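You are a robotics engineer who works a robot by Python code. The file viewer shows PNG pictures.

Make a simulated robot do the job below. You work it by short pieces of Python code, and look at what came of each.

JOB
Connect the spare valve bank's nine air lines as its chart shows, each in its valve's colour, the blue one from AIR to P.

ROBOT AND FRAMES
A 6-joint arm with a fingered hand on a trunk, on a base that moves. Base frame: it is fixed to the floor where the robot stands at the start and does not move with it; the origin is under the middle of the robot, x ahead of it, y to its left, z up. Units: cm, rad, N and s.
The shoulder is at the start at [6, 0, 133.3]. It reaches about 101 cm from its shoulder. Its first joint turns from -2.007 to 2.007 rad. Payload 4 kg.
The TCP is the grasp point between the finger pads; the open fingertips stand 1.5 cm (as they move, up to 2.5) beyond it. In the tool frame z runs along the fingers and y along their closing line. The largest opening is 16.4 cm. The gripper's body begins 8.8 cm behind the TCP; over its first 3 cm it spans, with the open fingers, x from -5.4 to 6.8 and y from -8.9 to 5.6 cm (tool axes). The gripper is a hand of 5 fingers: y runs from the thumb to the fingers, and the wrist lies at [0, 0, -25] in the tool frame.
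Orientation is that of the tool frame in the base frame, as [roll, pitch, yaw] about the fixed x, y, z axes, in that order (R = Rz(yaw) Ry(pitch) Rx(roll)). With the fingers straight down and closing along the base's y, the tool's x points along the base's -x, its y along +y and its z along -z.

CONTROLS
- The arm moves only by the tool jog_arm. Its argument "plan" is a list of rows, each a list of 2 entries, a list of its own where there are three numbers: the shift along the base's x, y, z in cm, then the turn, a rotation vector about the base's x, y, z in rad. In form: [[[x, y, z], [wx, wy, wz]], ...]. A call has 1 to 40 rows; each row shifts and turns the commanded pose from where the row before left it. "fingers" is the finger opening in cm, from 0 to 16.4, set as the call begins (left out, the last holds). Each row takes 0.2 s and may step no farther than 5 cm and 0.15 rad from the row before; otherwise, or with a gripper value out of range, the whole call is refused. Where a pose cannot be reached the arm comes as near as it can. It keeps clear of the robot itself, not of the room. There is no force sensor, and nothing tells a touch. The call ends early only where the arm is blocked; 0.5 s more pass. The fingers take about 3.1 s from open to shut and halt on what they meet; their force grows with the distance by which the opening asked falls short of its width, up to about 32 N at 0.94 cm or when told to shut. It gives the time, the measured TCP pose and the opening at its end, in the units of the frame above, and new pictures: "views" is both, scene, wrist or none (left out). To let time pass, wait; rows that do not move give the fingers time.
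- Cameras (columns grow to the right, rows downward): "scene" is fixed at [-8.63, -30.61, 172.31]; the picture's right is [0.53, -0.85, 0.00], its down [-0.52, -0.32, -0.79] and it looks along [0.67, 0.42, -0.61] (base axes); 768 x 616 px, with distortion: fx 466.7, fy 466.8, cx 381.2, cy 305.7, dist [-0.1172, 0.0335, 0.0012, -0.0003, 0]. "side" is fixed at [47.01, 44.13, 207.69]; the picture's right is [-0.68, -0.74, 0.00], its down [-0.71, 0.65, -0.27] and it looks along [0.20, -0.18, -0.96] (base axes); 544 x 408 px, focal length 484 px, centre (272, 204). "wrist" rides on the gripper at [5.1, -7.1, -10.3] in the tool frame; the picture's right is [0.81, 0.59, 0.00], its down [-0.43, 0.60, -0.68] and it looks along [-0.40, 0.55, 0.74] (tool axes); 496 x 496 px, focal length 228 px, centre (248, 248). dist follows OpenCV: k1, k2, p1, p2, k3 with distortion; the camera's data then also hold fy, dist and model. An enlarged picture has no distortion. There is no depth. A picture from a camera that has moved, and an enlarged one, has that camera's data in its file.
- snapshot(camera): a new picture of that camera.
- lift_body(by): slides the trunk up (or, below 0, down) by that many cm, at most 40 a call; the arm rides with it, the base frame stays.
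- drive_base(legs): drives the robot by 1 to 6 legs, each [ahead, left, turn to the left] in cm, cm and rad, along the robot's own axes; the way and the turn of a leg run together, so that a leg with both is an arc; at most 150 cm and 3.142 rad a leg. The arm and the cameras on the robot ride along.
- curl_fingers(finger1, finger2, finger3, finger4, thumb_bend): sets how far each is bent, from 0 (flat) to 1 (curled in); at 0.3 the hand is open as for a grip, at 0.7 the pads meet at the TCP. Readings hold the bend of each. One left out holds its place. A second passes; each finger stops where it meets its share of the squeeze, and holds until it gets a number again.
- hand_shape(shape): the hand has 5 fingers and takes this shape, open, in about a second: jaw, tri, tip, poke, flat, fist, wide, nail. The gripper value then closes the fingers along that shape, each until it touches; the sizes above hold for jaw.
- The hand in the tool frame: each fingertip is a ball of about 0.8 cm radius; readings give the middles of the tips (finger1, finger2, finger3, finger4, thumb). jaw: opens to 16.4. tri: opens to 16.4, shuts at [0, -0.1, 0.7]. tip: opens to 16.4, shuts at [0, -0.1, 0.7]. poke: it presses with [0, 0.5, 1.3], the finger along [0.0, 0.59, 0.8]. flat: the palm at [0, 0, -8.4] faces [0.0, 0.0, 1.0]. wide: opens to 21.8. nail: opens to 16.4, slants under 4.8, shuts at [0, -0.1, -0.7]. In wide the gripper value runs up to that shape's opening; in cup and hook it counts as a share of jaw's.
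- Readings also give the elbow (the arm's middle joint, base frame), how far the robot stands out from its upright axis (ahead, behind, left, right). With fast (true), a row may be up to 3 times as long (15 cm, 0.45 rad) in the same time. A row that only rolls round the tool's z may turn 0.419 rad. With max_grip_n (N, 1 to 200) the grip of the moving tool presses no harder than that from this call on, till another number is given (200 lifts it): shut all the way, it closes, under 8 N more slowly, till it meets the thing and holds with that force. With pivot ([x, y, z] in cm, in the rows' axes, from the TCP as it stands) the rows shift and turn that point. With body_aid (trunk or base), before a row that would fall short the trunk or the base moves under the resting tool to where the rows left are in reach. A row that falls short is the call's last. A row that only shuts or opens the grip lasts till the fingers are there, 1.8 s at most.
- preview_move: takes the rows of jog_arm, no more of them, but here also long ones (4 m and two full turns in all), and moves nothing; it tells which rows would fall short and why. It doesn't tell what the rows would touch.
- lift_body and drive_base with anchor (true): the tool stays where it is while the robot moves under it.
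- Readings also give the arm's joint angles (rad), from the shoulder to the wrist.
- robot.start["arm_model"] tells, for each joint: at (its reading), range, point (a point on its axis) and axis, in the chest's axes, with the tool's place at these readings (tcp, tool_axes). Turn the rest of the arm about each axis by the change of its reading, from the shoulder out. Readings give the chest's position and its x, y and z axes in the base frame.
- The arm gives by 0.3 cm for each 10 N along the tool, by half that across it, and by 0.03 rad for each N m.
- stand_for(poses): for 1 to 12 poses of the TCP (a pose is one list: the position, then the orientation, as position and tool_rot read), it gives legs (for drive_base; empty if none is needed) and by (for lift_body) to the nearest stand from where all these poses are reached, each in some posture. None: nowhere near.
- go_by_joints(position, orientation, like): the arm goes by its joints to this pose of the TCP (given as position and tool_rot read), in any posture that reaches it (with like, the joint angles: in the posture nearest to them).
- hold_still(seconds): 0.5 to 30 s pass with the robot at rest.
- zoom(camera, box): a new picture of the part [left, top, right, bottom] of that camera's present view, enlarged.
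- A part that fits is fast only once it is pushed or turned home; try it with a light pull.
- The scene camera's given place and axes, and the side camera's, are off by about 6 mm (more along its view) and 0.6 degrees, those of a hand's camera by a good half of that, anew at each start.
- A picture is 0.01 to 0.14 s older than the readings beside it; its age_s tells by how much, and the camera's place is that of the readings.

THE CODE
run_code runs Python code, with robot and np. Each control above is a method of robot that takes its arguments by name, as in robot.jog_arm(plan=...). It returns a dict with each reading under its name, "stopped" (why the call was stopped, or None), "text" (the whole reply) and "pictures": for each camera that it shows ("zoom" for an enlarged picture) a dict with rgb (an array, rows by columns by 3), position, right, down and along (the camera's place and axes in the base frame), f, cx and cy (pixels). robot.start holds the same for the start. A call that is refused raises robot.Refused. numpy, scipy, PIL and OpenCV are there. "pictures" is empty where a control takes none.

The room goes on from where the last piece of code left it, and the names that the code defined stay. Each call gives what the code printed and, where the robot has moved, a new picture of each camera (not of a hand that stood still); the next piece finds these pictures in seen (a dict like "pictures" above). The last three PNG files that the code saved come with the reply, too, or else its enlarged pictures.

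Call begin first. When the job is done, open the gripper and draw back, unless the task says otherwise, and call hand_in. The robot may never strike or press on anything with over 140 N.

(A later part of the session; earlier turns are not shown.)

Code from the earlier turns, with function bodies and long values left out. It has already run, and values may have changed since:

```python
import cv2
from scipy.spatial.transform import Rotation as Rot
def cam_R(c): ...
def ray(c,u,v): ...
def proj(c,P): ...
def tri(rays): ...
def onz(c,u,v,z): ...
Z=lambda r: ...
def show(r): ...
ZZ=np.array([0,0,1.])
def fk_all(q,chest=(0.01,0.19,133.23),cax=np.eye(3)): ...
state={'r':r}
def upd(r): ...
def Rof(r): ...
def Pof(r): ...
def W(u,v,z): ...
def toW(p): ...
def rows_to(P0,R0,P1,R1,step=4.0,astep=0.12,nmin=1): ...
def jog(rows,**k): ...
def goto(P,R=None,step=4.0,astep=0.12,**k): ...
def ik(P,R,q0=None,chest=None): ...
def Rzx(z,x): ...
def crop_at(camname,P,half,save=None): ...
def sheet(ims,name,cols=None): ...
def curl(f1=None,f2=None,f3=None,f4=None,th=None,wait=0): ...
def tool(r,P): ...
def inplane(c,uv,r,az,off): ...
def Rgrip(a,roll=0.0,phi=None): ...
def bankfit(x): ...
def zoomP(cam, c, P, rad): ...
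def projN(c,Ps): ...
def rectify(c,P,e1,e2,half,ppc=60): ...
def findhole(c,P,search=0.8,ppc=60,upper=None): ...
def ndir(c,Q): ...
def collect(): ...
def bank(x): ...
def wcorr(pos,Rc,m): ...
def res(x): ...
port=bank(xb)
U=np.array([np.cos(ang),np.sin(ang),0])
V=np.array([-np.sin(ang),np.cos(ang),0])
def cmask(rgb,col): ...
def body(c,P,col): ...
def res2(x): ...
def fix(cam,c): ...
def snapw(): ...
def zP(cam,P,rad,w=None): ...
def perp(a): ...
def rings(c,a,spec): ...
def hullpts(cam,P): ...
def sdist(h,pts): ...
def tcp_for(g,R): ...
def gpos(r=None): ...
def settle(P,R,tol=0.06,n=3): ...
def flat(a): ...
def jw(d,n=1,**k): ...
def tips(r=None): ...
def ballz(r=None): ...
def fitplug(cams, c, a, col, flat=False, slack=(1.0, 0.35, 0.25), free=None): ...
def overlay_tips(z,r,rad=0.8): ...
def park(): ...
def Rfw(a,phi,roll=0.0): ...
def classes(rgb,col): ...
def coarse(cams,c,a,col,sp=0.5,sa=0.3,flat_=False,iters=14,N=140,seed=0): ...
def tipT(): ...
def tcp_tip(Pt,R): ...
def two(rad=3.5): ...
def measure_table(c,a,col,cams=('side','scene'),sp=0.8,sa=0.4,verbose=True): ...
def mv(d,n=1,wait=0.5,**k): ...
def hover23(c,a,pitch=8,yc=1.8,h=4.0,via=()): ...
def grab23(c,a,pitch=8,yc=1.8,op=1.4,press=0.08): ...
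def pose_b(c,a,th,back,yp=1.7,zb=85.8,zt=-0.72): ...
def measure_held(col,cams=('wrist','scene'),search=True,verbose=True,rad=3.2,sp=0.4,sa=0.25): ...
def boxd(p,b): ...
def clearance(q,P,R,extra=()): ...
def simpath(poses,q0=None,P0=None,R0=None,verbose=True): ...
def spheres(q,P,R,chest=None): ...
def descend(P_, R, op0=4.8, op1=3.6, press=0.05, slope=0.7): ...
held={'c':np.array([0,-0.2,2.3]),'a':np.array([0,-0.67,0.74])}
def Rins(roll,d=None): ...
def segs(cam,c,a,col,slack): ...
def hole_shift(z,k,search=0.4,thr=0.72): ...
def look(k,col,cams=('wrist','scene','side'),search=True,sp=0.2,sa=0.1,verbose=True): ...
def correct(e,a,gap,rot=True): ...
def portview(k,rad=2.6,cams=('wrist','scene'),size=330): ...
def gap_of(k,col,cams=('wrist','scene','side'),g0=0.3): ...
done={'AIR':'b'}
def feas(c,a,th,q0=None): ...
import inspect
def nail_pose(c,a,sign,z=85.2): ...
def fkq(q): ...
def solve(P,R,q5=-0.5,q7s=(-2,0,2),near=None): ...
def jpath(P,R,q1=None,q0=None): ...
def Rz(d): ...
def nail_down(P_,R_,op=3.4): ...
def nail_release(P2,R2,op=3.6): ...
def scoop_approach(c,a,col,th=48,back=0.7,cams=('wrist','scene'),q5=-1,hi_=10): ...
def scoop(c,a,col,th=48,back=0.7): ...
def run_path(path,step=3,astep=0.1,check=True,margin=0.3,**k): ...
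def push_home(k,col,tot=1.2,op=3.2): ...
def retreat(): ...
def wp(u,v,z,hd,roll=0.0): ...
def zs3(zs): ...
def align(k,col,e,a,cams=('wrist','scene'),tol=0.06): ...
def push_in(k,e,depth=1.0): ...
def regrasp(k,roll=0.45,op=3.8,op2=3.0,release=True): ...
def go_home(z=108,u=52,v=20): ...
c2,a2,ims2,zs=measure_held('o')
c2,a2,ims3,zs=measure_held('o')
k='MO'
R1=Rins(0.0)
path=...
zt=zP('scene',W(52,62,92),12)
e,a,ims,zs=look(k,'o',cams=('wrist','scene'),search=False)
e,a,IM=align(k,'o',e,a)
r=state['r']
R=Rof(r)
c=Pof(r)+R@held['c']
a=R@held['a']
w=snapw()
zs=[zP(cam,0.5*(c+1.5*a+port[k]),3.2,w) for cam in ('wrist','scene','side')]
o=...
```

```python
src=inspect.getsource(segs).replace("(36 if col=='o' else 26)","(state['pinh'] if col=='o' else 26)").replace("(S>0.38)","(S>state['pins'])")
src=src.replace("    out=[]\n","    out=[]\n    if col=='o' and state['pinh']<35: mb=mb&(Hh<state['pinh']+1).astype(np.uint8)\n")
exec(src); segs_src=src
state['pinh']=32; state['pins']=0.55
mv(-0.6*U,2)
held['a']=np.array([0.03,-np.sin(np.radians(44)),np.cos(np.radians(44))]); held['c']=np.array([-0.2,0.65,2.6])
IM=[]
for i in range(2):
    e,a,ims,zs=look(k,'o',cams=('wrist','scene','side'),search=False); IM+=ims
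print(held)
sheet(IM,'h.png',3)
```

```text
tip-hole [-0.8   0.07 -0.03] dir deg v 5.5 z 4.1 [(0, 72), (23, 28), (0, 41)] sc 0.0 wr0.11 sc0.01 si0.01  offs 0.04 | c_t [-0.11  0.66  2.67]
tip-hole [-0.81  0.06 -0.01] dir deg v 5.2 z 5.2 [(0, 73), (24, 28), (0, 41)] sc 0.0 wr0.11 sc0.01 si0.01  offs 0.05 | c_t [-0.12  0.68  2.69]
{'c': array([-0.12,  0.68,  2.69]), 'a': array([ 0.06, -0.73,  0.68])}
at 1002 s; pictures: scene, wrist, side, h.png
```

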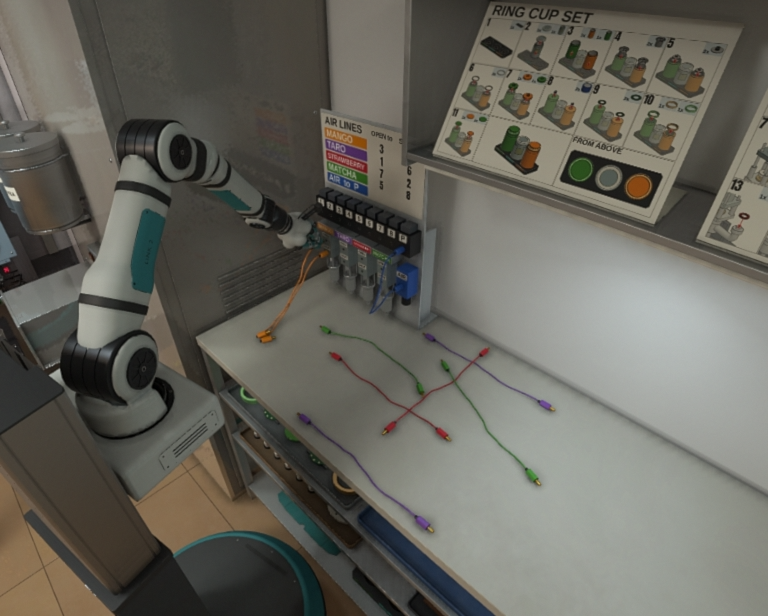

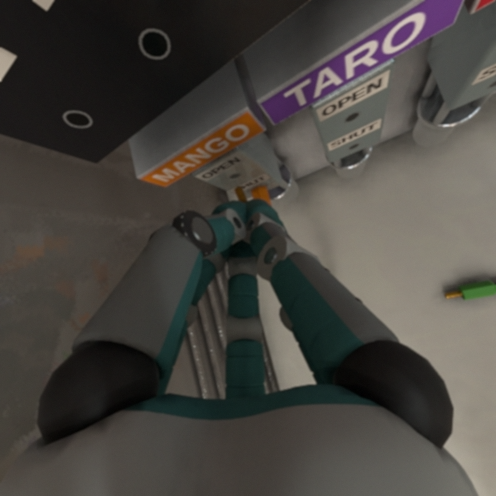

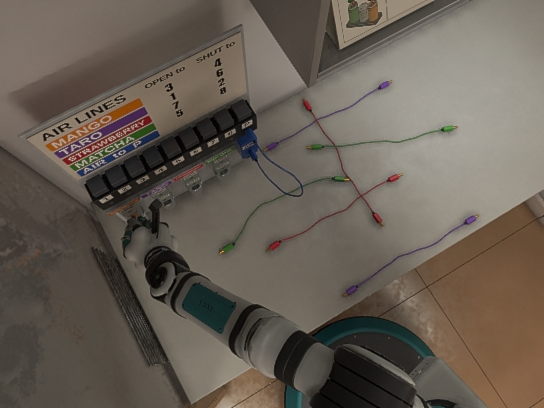

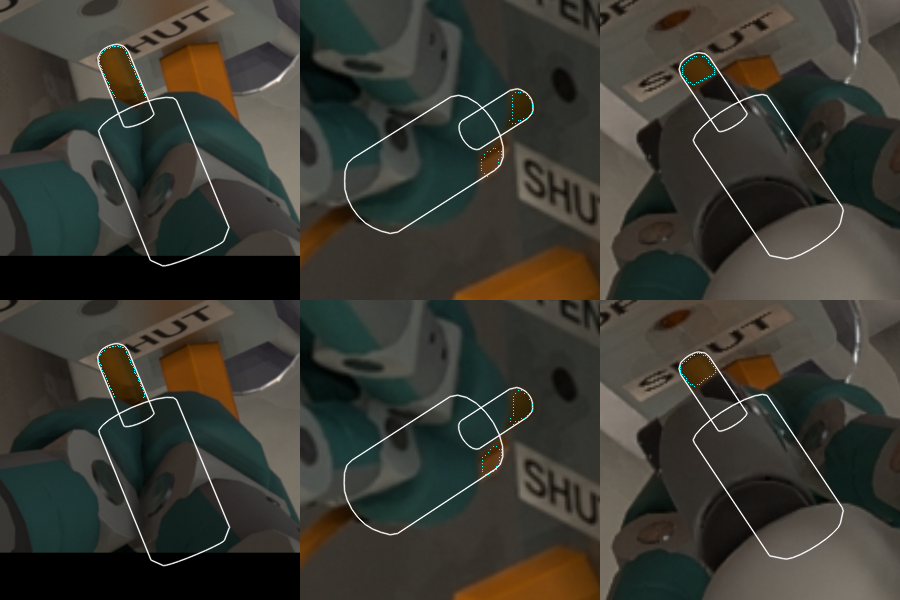

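```python
a_=U+0.09*V+0.04*ZZ; a_/=np.linalg.norm(a_)
correct(e,a_,0.5,True)
def fine(k,col,cams=('wrist','scene'),tol=0.06,gap=0.28):
    e,a,ims,zs=look(k,col,cams=cams,search=False)
    for i in range(5):
        if np.linalg.norm(e[1:])<tol and e[0]>-0.45: break
        mv(W(-gap-e[0],-e[1],-e[2]),1); e,a,ims,zs=look(k,col,cams=cams,search=False)
    return e,a,ims
e,a,ims=fine(k,'o',('wrist','scene','side'))
IM=push_in(k,e,1.0) if np.linalg.norm(e[1:])<0.08 else []
sheet(ims+IM,'h.png',4)
```

```text
tip-hole [-0.5  -0.02 -0.03] dir deg v 2.2 z -0.9 [(0, 70), (39, 33), (0, 27)] sc 0.0 wr0.11 sc0.01 si0.01  offs 0.03 | c_t [-0.06  0.77  2.57]
tip-hole [-0.36 -0.02 -0.05] dir deg v 1.4 z 1.4 [(0, 82), (38, 33), (0, 22)] sc 0.0 wr0.12 sc0.01 si0.01  offs 0.06 | c_t [-0.24  0.81  2.59]
pushed [0.82 0.01 0.01] [ 1.22  0.1  -0.03] want 1.36 [0.65, 0.64, 0.64, 0.67, 0.7]
at 1015 s; pictures: scene, wrist, side, h.png
```

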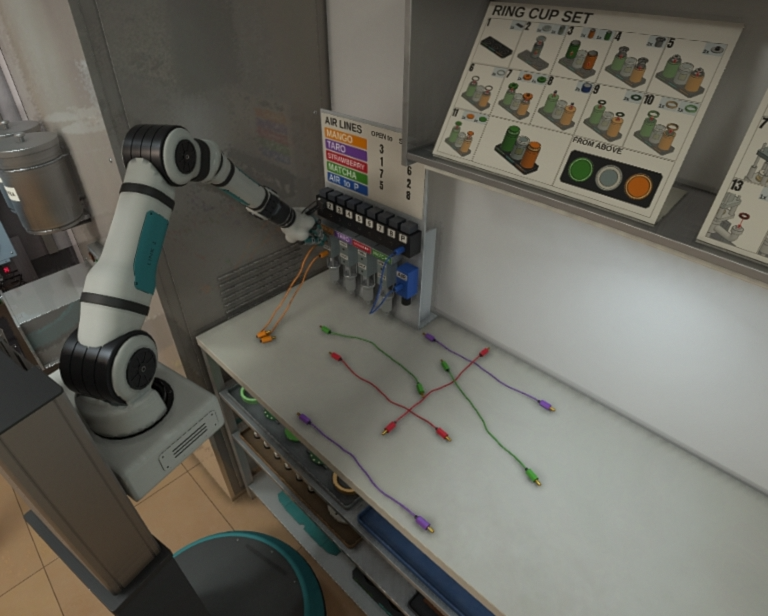

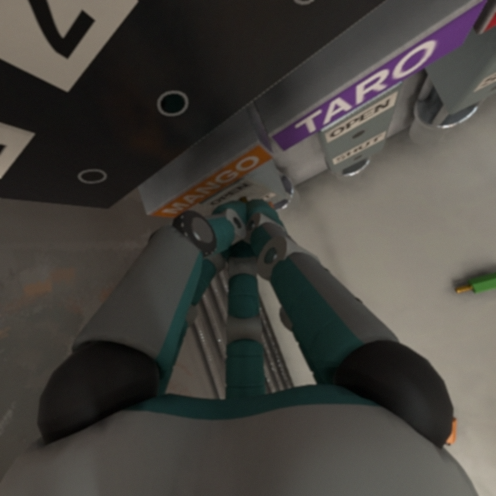

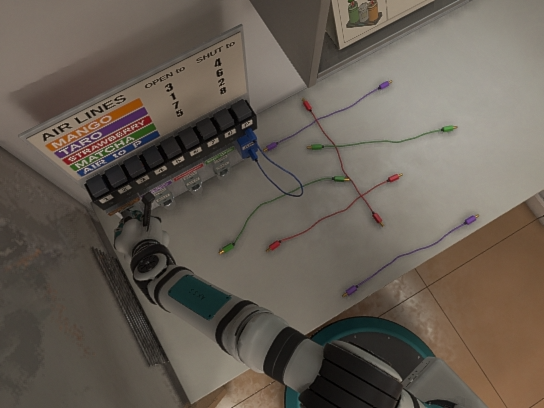

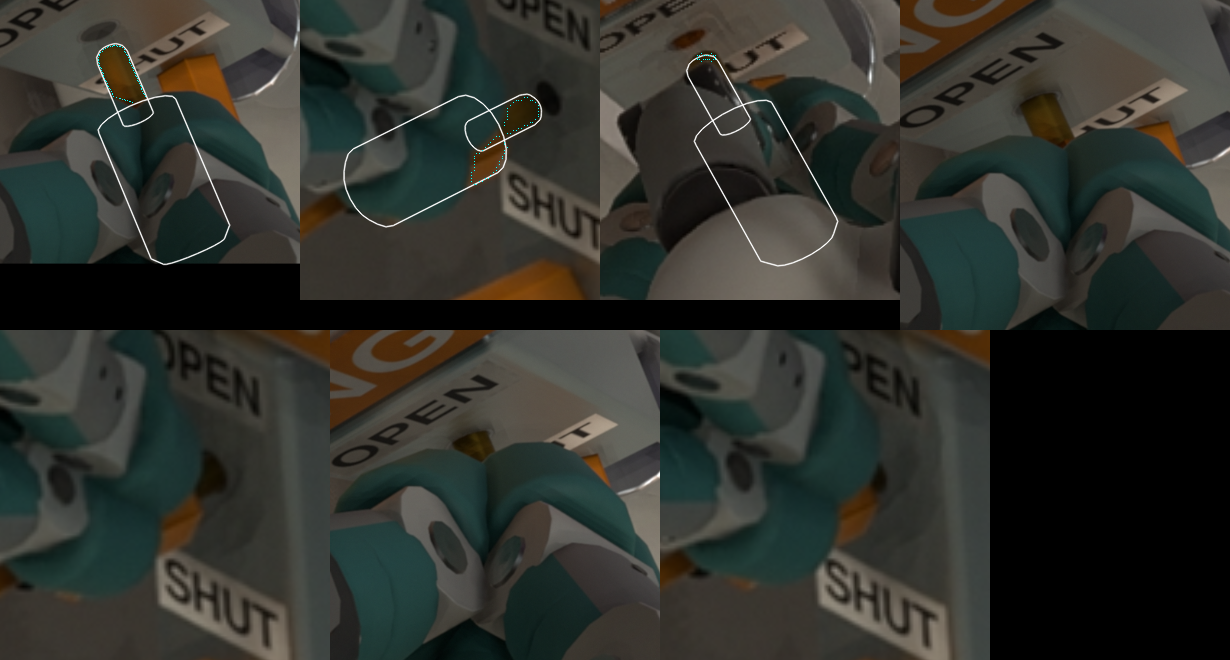

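```python
P0=Pof(state['r']); r=mv(0.3*U,2); print(toW(Pof(r)-P0))
r=regrasp(k,roll=0.05)
sheet(portview(k)+gap_of(k,'o'),'h.png',5)
```

```text
[ 0.12 -0.03  0.1 ]
regrasp err [-0.05  0.02  0.03] [-0.401, 0.782, 0.0, 1.698, -2.107, 0.677, -0.677]
at 1032 s; pictures: scene, wrist, side, h.png
```

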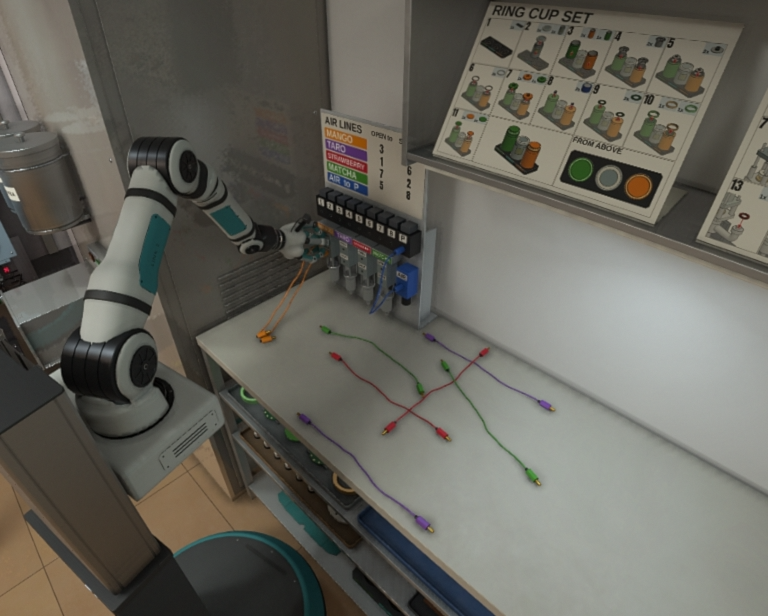

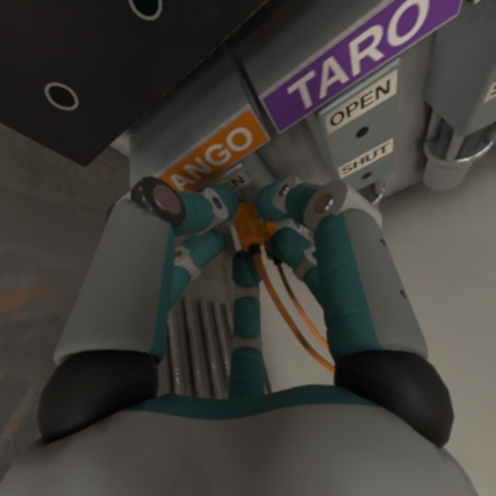

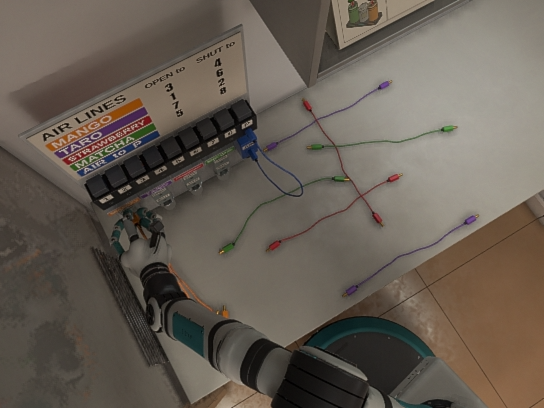

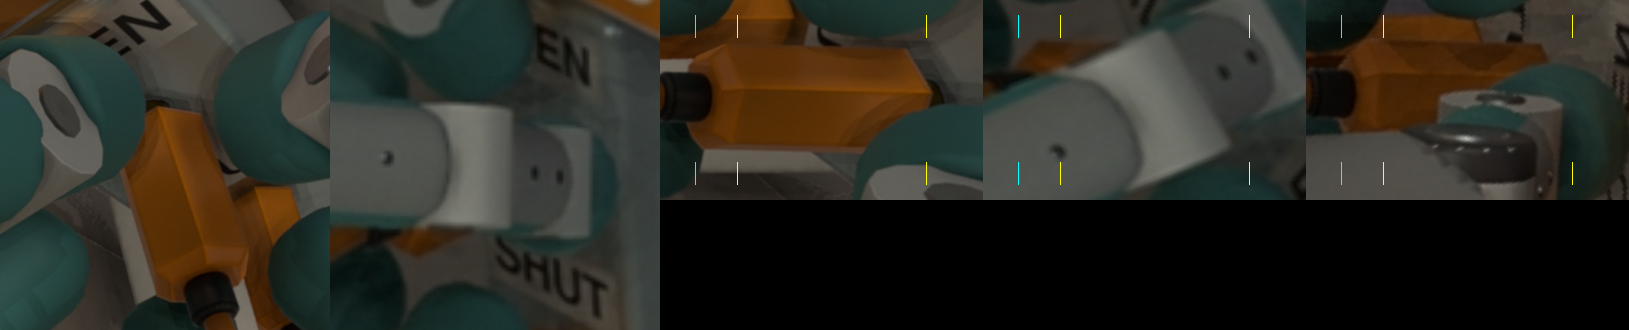

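```python
IM=push_home(k,'o')
r=retreat(); r=go_home(u=46,v=4,z=104)
state['pinh']=36; state['pins']=0.45
c,a,ims=measure_table(W(36.3,-6.4,0),-V,'p',cams=('scene',))
cp,ap=c,a
print(feas(c,a,48)); P_,Rb=pose_b(c,a,48,0.7,zb=85.9,zt=0.7); print(solve(P_,Rb,q5=-1),solve(P_+10*ZZ,Rb,q5=-1))
sheet(IM+ims,'h.png',4)
```

```text
grip 1.13 [0.68, 0.68, 0.68, 0.69, 0.67] [0.01 0.09 0.06]
[ 0.07 -0.06  0.08] [ 0.28 -0.06  0.02] [ 0.45 -0.27  0.01] [ 0.71 -0.13  0.2 ]
relaxed [ 0.67 -0.13  0.17]
plug [36.33 -6.25 85.72] [ 0.01 -1.   -0.02] [(194, 65)] score 5.9
((np.float64(0.5688128079032535), 133, array([ 0.85,  1.12,  0.  ,  2.  , -2.2 ,  0.83, -0.02])), array([ 36.14,  12.41, 104.36]))
[ 0.84  0.79  0.    2.19 -2.08  0.75 -0.19] [ 0.84  0.5   0.    2.28 -1.87  0.67 -0.47]
at 1054 s; pictures: scene, wrist, side, h.png
```

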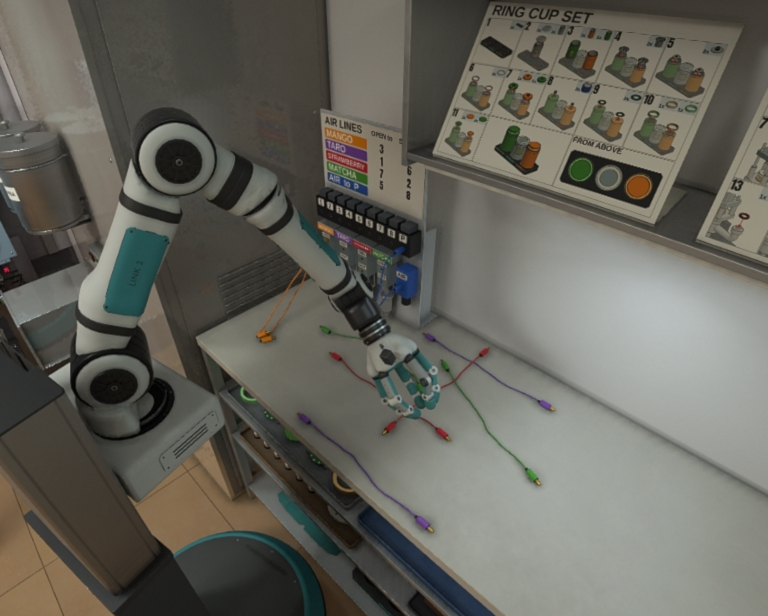

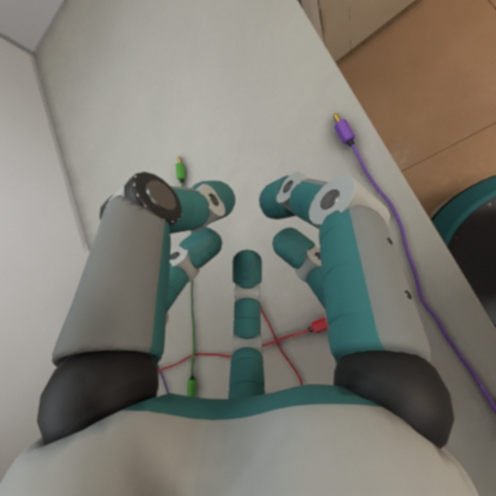

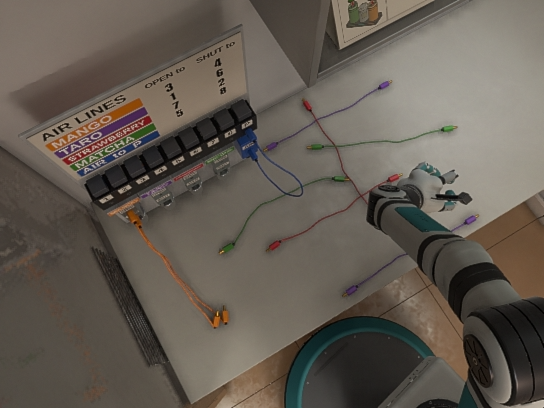

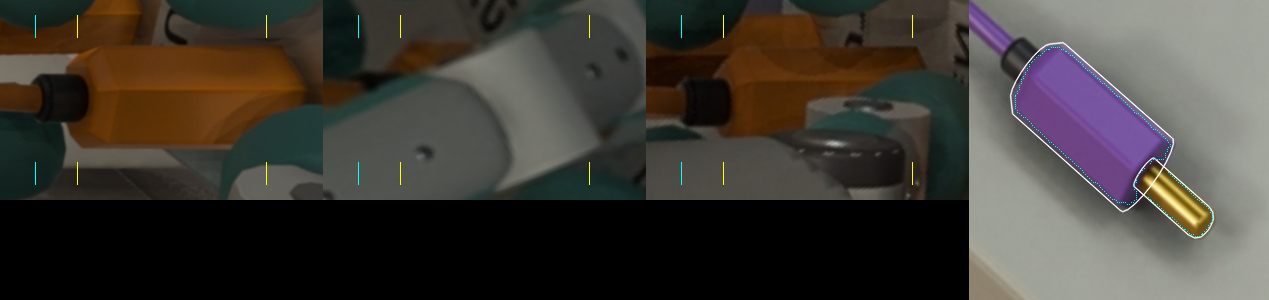

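```python
done['MO']='o'
c,a,ims=scoop_approach(cp,ap,'p',q5=-1.8)
c2,a2,ims2,zs=scoop(c,a,'p')
sheet(ims+ims2+two(),'h.png',4)
```

```text
plug [36.32 -6.25 85.7 ] [ 0. -1. -0.] [(217, 113), (128, 65)] score 7.2
down [ 0.15 -0.12  0.17] [2.97 0.8  0.91 2.99 4.24]
w 0.0 [0.64, 0.65, 0.66, 0.65, 0.7]
w 0.0 [0.66, 0.65, 0.66, 0.66, 0.7]
held c [0.07 0.52 1.87] phi 32.6 yaw -5.3 [(0, 55), (101, 67)] score 3.3 | tip W [ 36.56 -10.06  88.04] [ 0.1  -0.98 -0.16]
at 1071 s; pictures: scene, wrist, side, h.png
```

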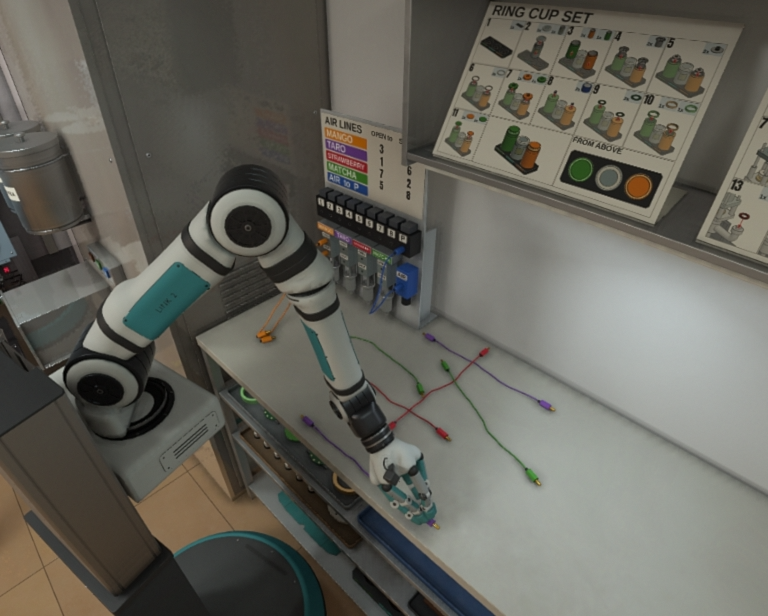

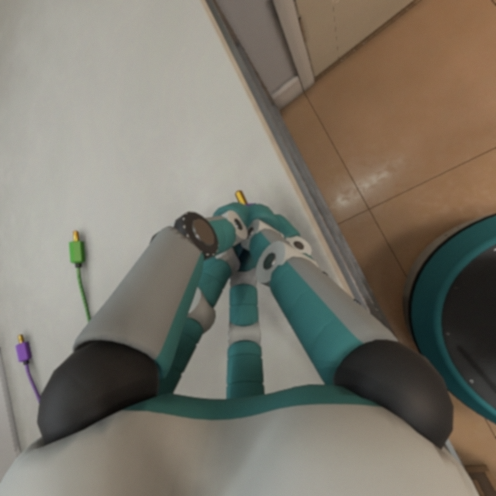

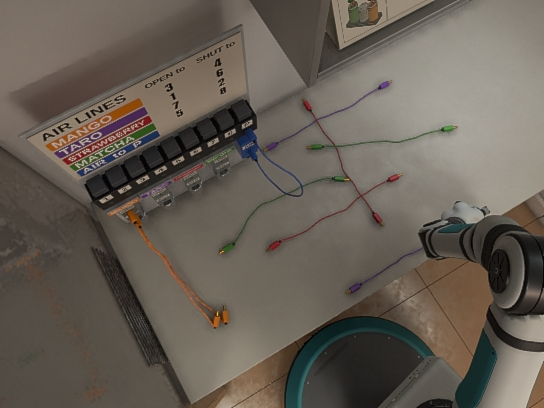

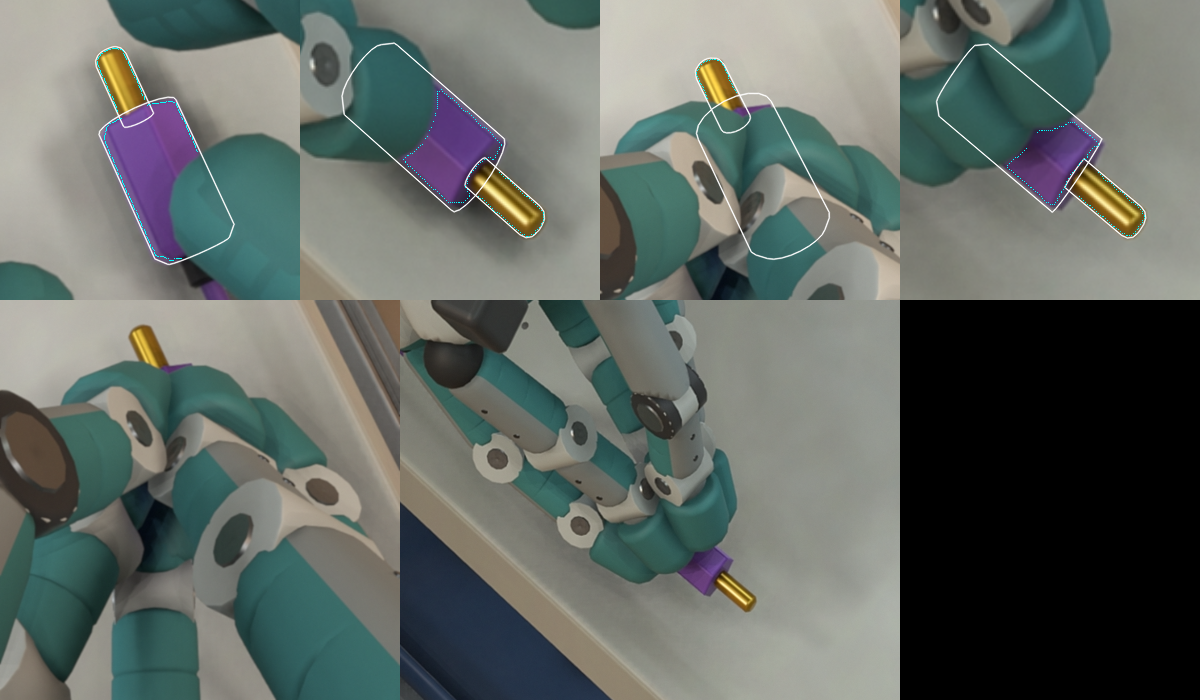

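```python
path=[wp(46,-4,98,-80),wp(55,12,112,-55),wp(59,26,126,-35)]
r=run_path(path,step=1.5,astep=0.06); r=upd(robot.hold_still(seconds=1.0)); print(r['bend'])
c2,a2,ims2,zs=measure_held('p')
sheet(ims2,'h.png')
```

```text
[0.66, 0.65, 0.66, 0.66, 0.7]
held c [-0.02  0.72  2.22] phi 49.0 yaw -3.8 [(0, 63), (127, 79)] score 4.2 | tip W [ 59.07  25.96 126.46] [ 0.77 -0.57  0.29]
at 1081 s; pictures: scene, wrist, side, h.png
```

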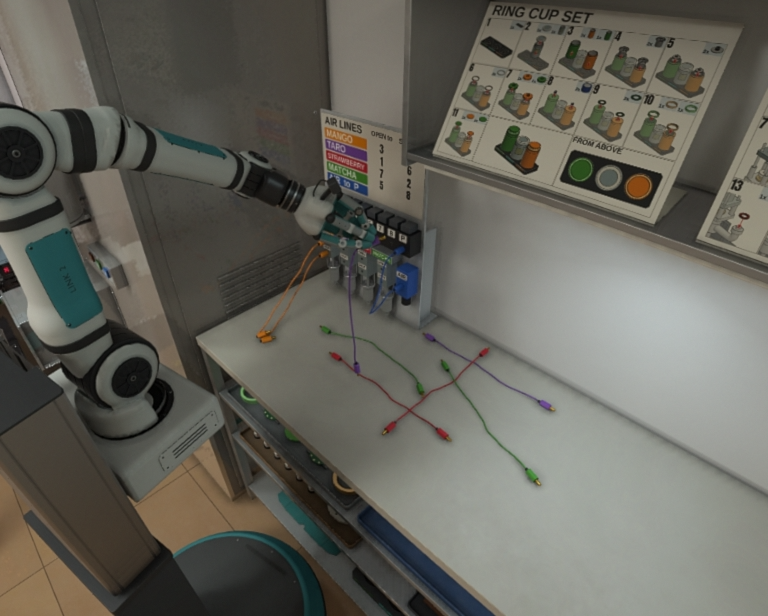

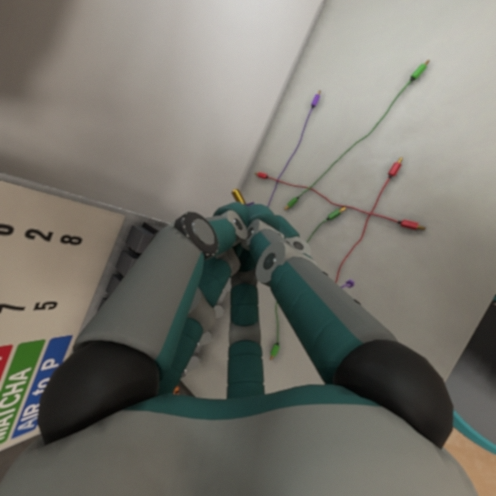

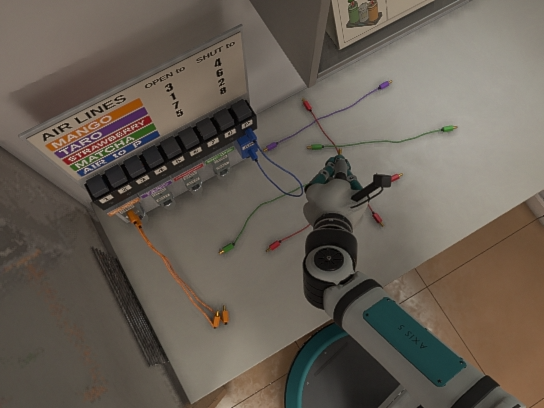

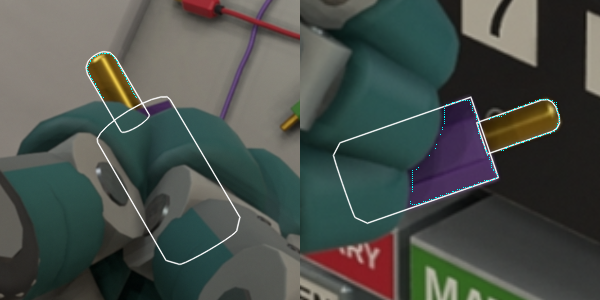

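```python
def lay_and_face(k,col,td,roll,cams=('wrist','scene')):
    vp=toW(port[k])[1]; zp=port[k][2]; R1=Rins(roll)
    path=[wp(td[0],td[1],126,-15),wp(td[0]+2,td[1]+0.7*(vp-td[1])+2,119,-5,roll*0.5),wp(td[0]+7,vp+1,110,0,roll),(tcp_tip(port[k]-6*U+1*ZZ,R1),R1),(tcp_tip(port[k]-3*U,R1),R1)]
    simpath(path)
    r=run_path(path[:1],step=1.5,astep=0.06); r=upd(robot.hold_still(seconds=2))
    r=run_path(path[1:],step=1.5,astep=0.05); r=upd(robot.hold_still(seconds=0.7))
    state['pinh']=32; state['pins']=0.5
    e,a,ims,zs=look(k,col,cams=cams,search=False); e,a,ims,zs=look(k,col,cams=cams,search=False)
    return e,a,ims,zs
k='TS'
e,a,ims,zs=lay_and_face(k,'p',(58,47),0.3)
sheet(ims+zs3(zs),'h.png',4)
```

```text
q [-0.29 -0.13  0.    2.05 -0.73  0.85 -1.93] worst 0.00 maxstep 0.07 min|q6| 0.79 clear 13.7 tip4-shelf
  q [-0.48  0.13  0.    1.96 -0.89  0.84 -1.82] worst 0.00 maxstep 0.07 min|q6| 0.79 clear 9.4 wrist-fridge
  q [-0.48  0.42  0.    1.85 -1.09  0.8  -1.74] worst 0.00 maxstep 0.07 min|q6| 0.79 clear 5.4 wrist-fridge
  q [-0.4   0.66  0.    1.74 -1.25  0.69 -1.58] worst 0.00 maxstep 0.07 min|q6| 0.69 clear 5.4 wrist-fridge
  q [-0.37  0.74  0.    1.64 -1.24  0.68 -1.63] worst 0.00 maxstep 0.07 min|q6| 0.68 clear 5.2 tip4-bank
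tip-hole [-3.03 -0.19  0.17] dir deg v -2.9 z 4.3 [(0, 72), (53, 33)] sc 0.0 wr0.05 sc0.01  offs 0.02 | c_t [-0.11  0.62  2.24]
tip-hole [-3.03 -0.19  0.19] dir deg v -2.6 z 4.8 [(0, 72), (50, 35)] sc 0.0 wr0.05 sc0.01  offs 0.01 | c_t [-0.1   0.62  2.26]
at 1096 s; pictures: scene, wrist, side, h.png
```

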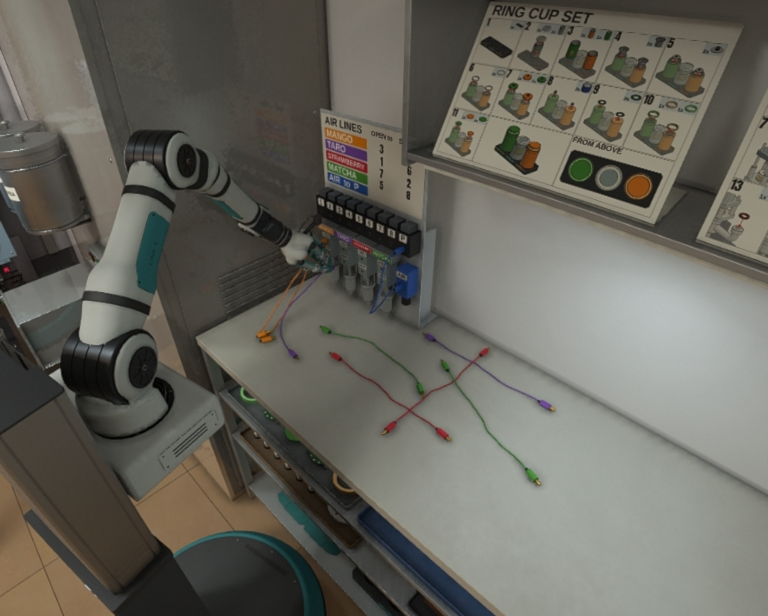

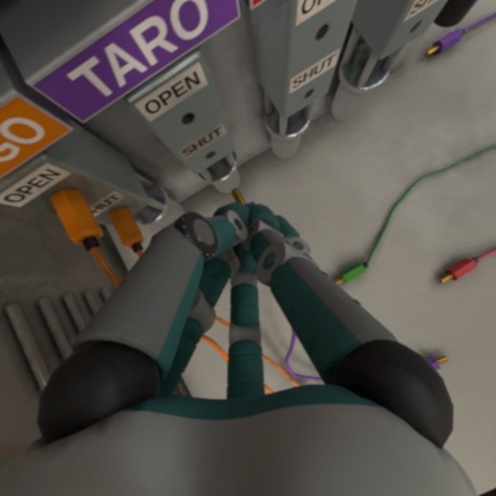

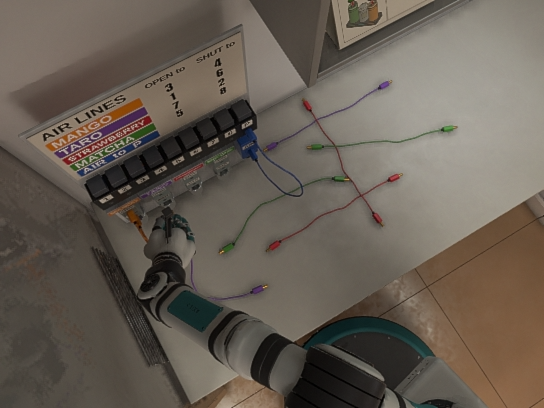

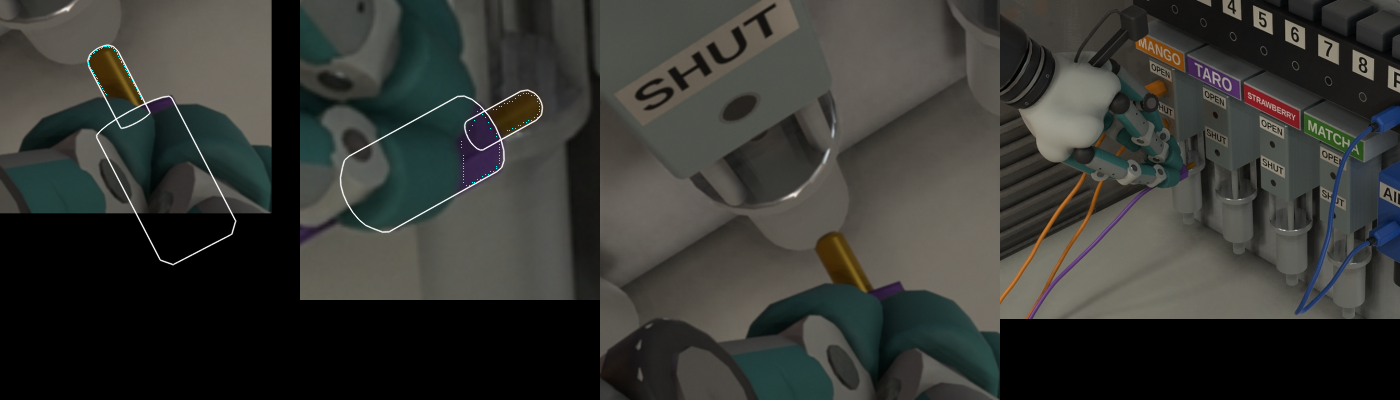

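```python
def capphi(mx=50):
    A_=held['a']; ph=np.degrees(np.arctan2(-A_[1],A_[2]))
    if ph>mx: return Rot.from_rotvec([-np.radians(ph-mx),0,0]).as_matrix()@A_
    return A_
def face(k,e,roll,gap):
    r=state['r']; tip=Pof(r)+Rof(r)@tipT(); keep=held['a'].copy(); held['a']=capphi(); R1=Rins(roll); held['a']=keep
    run_path([(tip+W(-gap-e[0],-e[1],-e[2])-R1@tipT(),R1)],step=0.6,astep=0.03,margin=-1); upd(robot.hold_still(seconds=0.5))
def insert(k,col,e,roll,cams=('wrist','scene')):
    face(k,e,roll,1.0); e,a,ims0,zs=look(k,col,cams=cams,search=False)
    mv(W(-0.3-e[0],-e[1],-e[2]),2)
    e,a,ims=fine(k,col,cams)
    ok=np.linalg.norm(e[1:])<0.08 and np.degrees(np.arccos(a@U))<8
    IM=push_in(k,e,1.0) if ok else []
    return e,a,ims+IM
e,a,IM=insert(k,'p',e,0.15)
sheet(IM,'h.png',6)
```

```text
tip-hole [-0.86  0.02 -0.01] dir deg v 0.7 z 2.4 [(0, 69), (28, 30)] sc 0.0 wr0.02 sc0.02  offs 0.02 | c_t [-0.09  0.75  2.3 ]
tip-hole [-0.27  0.04 -0.03] dir deg v 1.4 z 3.3 [(0, 69), (0, 30)] sc 0.0 wr0.08 sc0.03  offs 0.02 | c_t [-0.07  0.64  2.48]
pushed [ 0.78 -0.05 -0.19] [ 1.29 -0.1   0.03] want 1.27 [0.66, 0.65, 0.66, 0.66, 0.7]
at 1103 s; pictures: scene, wrist, side, h.png
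```

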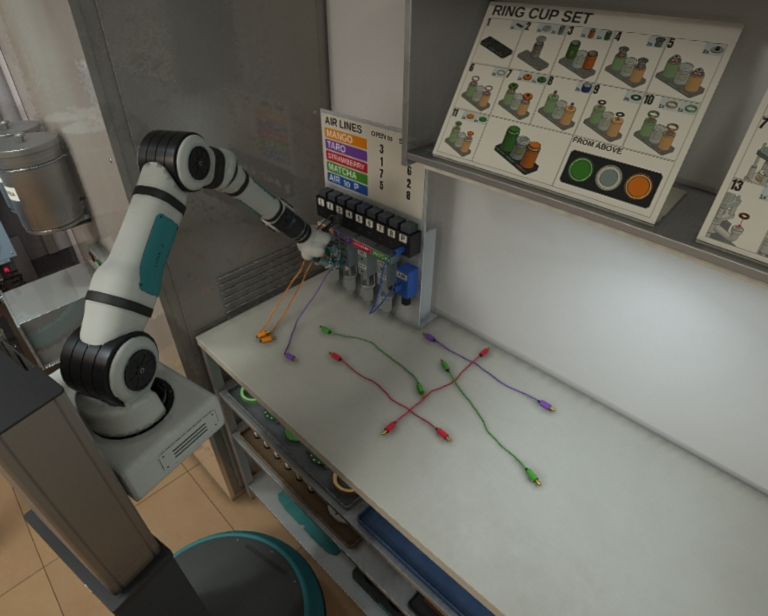

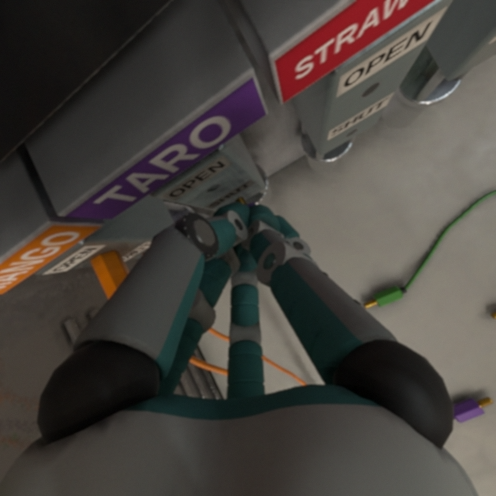

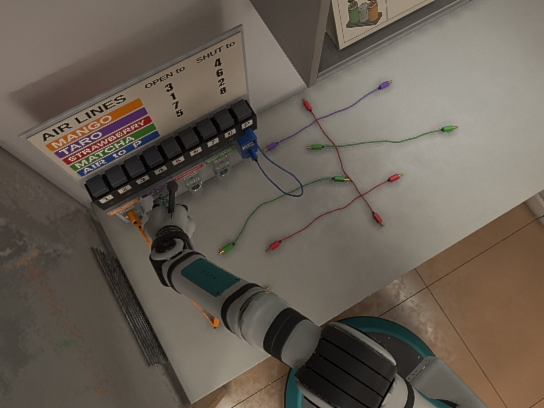

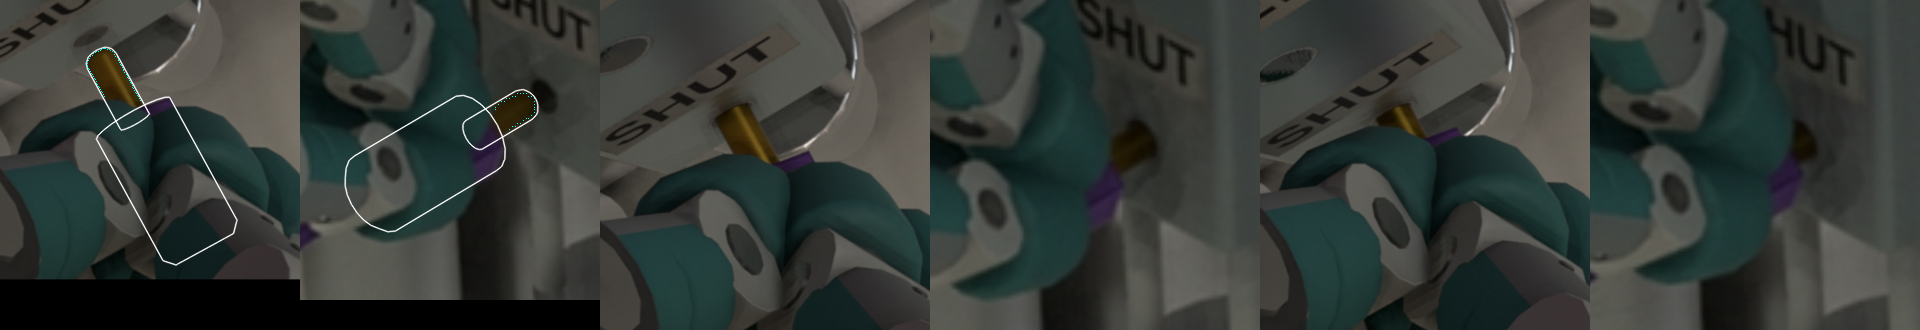

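```python
def seat(k,col,roll,op=3.8,op2=3.0):
    P0=Pof(state['r']); r=mv(0.3*U,2); print(toW(Pof(r)-P0))
    r=regrasp(k,roll=roll,op=op,op2=op2); IM=gap_of(k,col)
    return IM+push_home(k,col,op=min(3.2,op2+0.2))
IM=seat(k,'p',0.15)
r=retreat()
sheet(IM,'h.png',3)
```

```text
[ 0.02  0.15 -0.11]
regrasp err [ 0.12 -0.04 -0.14] [-0.297, 0.817, 0.0, 1.789, -2.285, 0.726, -0.609]
grip 1.23 [0.68, 0.68, 0.68, 0.69, 0.67] [ 0.37 -0.09 -0.02]
[ 0.03  0.04 -0.01] [-0.03  0.15  0.11] [0.22 0.2  0.04] [0.54 0.11 0.  ]
relaxed [ 0.49  0.09 -0.02]
at 1134 s; pictures: scene, wrist, side, h.png
```

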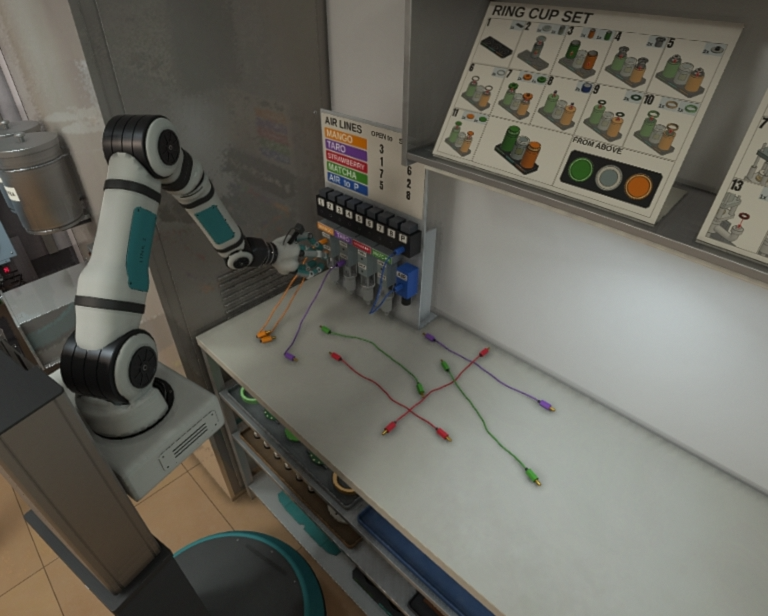

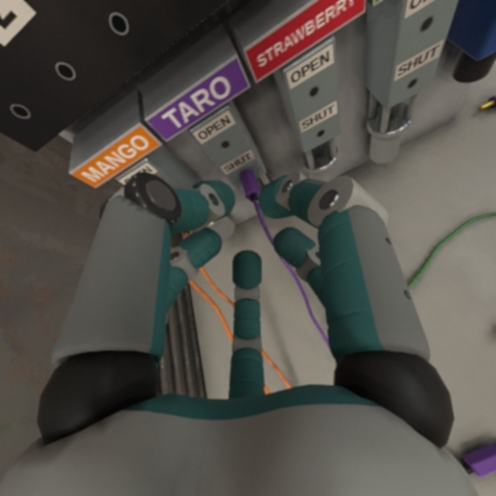

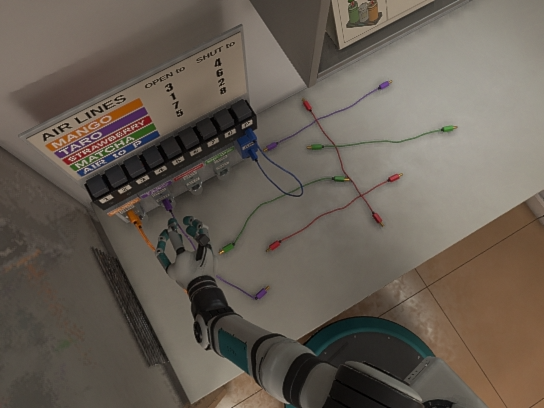

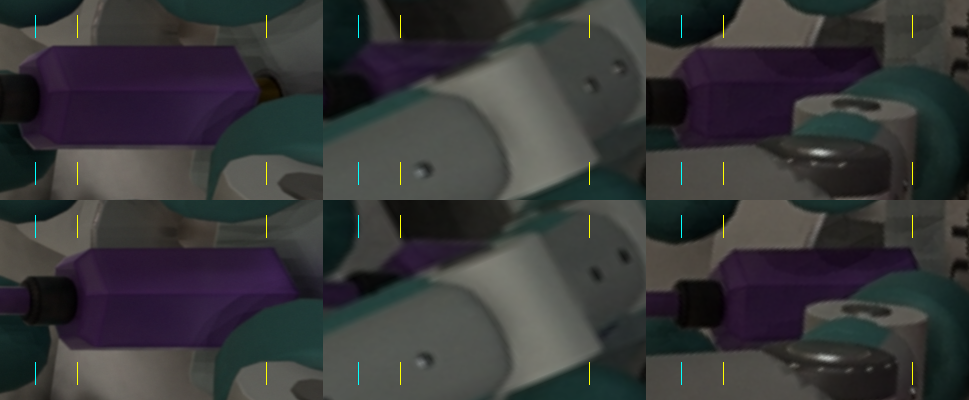

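```python
IM=gap_of('TS','p')+gap_of('MS','o')+gap_of('AIR','b')+gap_of('P','b')
sheet([np.clip((i/255.)**0.7*300,0,255).astype(np.uint8) for i in IM],'h.png',3)
```

```text
at 1134 s; pictures: h.png
```

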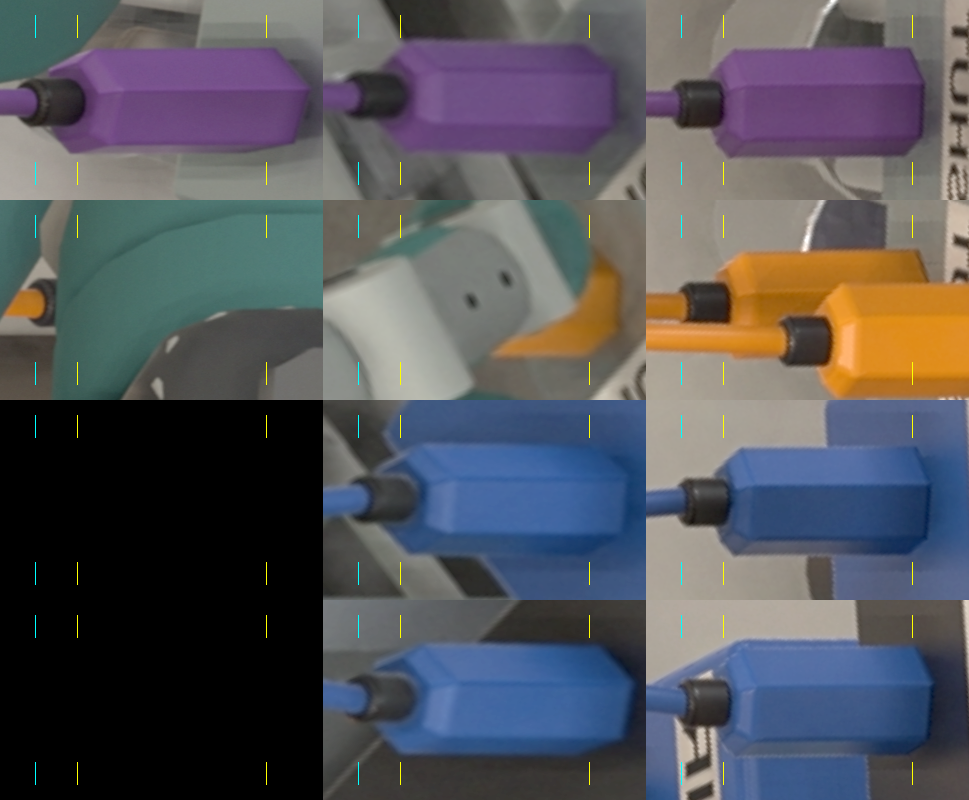

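```python
def reapproach(k,roll,g=0.15,op=3.4,op2=3.0):
    Rr=Rgrip(U,roll,np.radians(25)); Pc=port[k]-(g+1.35+0.45)*U-Rr@np.array([0,0,0.7])
    r=run_path([(Pc+W(-4.2,0,2.8),Rr),(Pc+W(-1.2,0,0.3),Rr)],step=1.0,astep=0.05,margin=-1,fingers=op); r=settle(Pc+W(-1.2,0,0.3),Rr,n=1)
    r=mv(Pc-Pof(r),3,fingers=op2); r=settle(Pc,Rr,tol=0.12,n=2); state['Pc']=Pc; state['Rr']=Rr; return r
def bright(IM): return [np.clip((i/255.)**0.7*300,0,255).astype(np.uint8) for i in IM]
r=reapproach(k,0.15)
IM=push_home(k,'p',tot=0.9)
r=retreat(); IM+=gap_of(k,'p')
sheet(bright(IM),'h.png',3)
```

```text
grip 1.14 [0.68, 0.68, 0.68, 0.69, 0.67] [0.1  0.05 0.05]
[0.03 0.02 0.  ] [-0.   -0.04  0.  ] [ 0.1  -0.04  0.12]
relaxed [ 0.09 -0.04  0.12]
at 1154 s; pictures: scene, wrist, side, h.png
```

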